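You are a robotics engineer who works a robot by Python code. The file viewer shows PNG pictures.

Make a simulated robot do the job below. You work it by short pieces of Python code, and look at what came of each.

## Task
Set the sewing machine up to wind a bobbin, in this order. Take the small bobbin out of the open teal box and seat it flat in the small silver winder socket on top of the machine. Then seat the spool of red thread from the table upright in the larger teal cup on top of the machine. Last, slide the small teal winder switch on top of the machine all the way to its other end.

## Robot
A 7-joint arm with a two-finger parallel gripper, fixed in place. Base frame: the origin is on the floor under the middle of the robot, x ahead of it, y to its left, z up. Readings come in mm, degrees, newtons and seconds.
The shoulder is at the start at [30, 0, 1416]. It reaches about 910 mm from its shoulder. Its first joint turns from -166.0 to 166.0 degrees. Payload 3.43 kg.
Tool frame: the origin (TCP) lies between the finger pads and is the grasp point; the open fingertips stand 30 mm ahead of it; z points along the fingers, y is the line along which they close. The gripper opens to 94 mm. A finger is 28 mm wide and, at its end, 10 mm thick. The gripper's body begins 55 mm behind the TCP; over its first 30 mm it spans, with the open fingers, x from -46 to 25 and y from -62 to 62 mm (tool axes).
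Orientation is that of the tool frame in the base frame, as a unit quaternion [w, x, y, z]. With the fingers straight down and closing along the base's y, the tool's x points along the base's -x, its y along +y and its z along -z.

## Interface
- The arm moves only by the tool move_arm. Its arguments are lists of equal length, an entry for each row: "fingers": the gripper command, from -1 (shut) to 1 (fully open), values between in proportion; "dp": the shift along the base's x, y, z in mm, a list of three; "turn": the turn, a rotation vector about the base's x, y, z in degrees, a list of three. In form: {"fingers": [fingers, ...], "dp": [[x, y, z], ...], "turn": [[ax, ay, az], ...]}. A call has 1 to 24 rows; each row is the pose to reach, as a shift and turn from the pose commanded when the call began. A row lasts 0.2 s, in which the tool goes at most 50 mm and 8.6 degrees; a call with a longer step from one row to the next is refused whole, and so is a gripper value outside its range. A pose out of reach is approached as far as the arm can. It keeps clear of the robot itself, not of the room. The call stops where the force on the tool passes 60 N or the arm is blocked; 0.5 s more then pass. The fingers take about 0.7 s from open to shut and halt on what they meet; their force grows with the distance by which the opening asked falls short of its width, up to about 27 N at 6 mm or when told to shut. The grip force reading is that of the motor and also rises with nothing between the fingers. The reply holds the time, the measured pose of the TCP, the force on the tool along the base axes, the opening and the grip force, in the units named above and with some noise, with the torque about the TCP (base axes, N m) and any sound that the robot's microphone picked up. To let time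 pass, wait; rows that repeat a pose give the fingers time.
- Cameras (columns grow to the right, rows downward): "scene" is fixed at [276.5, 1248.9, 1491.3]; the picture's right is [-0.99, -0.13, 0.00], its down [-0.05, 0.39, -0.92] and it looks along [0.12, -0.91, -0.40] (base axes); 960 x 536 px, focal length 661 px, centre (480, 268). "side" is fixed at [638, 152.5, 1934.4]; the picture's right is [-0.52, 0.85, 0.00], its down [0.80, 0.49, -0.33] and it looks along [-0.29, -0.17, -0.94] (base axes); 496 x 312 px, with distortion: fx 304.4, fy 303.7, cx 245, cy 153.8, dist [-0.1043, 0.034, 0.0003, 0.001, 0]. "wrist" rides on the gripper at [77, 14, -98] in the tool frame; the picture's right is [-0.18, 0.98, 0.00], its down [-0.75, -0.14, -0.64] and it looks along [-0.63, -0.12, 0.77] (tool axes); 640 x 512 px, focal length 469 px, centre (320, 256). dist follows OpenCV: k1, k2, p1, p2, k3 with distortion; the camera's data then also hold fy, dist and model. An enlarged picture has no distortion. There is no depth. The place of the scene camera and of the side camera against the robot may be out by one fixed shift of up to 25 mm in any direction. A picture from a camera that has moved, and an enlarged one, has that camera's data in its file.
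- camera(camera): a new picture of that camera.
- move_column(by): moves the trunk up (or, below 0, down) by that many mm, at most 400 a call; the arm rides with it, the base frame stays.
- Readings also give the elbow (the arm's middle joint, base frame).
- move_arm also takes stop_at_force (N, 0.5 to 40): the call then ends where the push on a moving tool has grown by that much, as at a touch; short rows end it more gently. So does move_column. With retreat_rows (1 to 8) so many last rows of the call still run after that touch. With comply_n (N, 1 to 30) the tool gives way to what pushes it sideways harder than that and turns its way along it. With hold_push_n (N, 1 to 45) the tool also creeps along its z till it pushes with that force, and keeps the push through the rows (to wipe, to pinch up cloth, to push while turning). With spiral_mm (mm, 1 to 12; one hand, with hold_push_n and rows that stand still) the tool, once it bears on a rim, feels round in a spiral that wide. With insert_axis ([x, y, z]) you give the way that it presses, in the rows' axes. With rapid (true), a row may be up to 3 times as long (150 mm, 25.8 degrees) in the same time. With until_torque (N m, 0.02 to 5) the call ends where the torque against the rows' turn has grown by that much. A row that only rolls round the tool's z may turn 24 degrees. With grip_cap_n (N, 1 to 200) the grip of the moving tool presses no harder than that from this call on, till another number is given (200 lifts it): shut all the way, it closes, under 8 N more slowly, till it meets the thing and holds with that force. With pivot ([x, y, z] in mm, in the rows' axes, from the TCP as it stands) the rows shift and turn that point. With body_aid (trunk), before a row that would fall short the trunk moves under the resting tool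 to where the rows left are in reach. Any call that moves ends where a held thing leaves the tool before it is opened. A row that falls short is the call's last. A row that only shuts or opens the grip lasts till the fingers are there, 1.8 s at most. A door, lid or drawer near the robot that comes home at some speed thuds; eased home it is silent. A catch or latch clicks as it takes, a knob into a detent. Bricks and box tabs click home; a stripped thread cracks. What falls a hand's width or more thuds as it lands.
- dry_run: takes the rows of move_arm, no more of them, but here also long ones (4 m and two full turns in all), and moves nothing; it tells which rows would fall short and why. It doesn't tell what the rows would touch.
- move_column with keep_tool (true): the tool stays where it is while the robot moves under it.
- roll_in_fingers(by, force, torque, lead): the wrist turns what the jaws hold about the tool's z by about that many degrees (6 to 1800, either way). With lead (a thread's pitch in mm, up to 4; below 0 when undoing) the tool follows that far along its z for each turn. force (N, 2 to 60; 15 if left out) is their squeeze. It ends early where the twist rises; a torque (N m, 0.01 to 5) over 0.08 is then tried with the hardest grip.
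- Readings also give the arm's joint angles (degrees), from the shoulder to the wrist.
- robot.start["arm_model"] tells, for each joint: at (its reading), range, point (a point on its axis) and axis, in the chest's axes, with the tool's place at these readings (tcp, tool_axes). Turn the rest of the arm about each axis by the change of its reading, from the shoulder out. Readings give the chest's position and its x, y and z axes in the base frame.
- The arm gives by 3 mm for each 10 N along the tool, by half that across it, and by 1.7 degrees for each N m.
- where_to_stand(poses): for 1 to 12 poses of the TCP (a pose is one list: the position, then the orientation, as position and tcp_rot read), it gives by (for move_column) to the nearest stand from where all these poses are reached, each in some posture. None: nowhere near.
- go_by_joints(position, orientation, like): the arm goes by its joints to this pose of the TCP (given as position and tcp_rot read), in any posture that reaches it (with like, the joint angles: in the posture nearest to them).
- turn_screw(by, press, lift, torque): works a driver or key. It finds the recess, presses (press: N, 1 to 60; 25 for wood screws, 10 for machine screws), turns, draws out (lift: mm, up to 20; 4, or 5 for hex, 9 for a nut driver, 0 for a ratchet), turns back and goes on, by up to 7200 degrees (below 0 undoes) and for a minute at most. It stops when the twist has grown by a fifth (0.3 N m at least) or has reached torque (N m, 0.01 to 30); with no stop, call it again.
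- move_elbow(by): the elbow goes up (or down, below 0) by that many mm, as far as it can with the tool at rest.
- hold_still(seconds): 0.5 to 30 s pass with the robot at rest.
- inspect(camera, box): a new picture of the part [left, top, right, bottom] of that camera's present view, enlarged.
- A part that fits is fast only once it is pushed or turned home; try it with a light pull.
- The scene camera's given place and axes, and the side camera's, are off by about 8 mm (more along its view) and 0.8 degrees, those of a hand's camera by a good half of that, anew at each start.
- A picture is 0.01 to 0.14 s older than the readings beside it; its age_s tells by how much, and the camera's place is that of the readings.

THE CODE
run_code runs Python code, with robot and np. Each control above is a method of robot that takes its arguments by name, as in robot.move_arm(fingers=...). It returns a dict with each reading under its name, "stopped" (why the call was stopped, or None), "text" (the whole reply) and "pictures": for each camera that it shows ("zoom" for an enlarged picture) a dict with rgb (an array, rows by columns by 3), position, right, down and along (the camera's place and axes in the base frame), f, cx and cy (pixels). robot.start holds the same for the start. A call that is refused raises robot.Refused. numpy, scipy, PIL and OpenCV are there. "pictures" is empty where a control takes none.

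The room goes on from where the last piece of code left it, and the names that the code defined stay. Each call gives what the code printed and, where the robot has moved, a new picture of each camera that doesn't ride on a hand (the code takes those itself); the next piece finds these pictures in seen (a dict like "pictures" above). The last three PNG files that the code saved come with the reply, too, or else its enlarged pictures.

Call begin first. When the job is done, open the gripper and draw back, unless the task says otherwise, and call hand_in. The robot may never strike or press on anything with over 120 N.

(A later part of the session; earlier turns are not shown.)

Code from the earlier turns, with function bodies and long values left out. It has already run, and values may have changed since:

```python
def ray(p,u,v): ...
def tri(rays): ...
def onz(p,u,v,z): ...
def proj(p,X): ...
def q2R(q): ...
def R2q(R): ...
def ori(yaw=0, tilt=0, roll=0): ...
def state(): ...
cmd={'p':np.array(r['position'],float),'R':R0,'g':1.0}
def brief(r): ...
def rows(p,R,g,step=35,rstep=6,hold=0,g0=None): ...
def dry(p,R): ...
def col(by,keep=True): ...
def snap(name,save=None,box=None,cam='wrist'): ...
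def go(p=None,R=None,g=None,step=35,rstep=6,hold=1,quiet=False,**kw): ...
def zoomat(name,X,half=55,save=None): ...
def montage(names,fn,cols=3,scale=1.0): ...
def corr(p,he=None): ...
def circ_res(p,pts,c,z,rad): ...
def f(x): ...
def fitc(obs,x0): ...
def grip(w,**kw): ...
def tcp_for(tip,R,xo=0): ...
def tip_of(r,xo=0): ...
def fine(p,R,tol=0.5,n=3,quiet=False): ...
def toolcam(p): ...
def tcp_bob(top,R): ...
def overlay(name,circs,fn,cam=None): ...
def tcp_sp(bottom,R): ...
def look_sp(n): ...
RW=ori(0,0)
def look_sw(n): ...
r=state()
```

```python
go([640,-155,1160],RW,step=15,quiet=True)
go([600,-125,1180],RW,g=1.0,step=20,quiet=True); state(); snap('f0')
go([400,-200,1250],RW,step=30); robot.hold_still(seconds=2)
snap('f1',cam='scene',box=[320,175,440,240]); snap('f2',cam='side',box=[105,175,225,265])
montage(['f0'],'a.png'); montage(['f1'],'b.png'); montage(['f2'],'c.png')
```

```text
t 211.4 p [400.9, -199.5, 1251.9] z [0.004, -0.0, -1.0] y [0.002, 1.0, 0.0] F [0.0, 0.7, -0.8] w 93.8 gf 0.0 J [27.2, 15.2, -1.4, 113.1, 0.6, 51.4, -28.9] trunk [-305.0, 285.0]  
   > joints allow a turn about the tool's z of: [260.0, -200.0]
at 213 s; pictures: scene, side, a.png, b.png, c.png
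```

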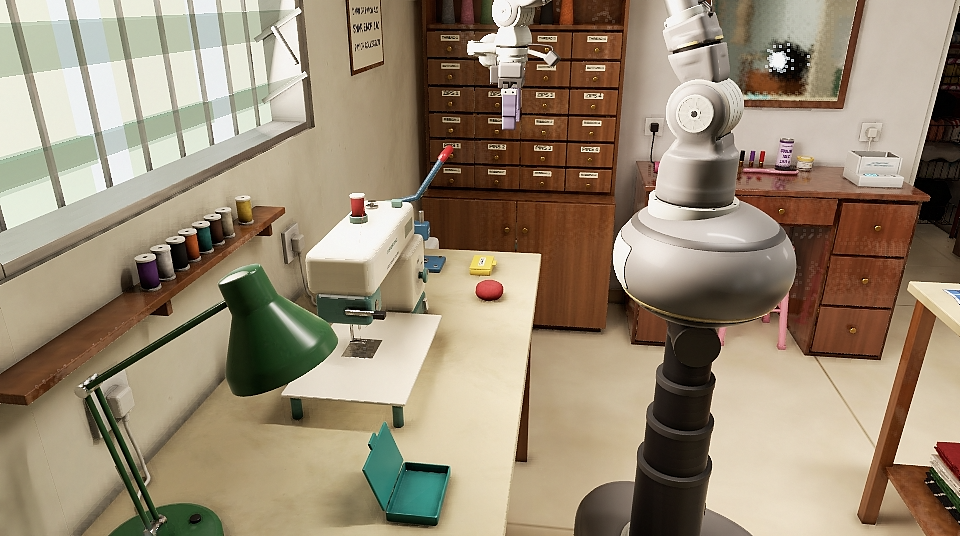

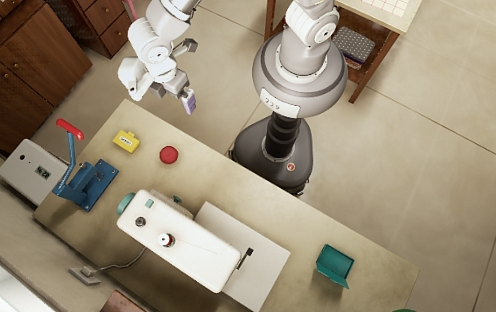

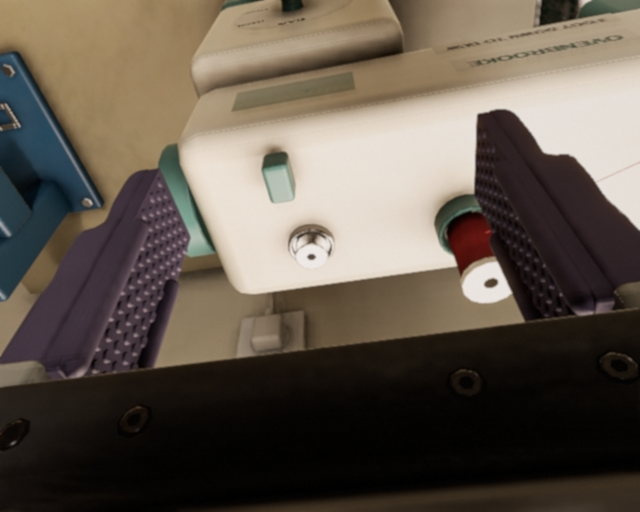

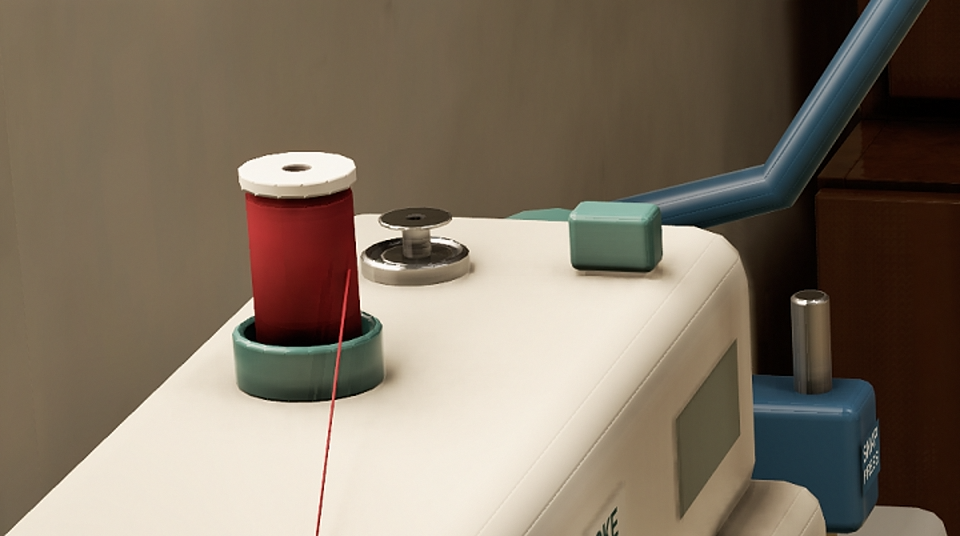

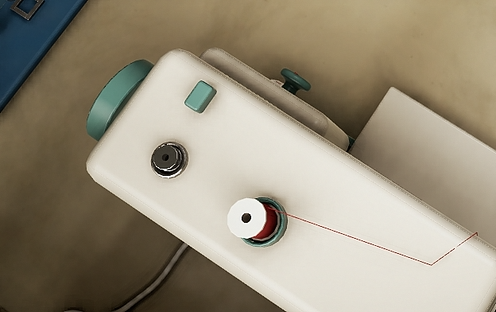

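Request:
hand_in()

```text
Handed in.
```

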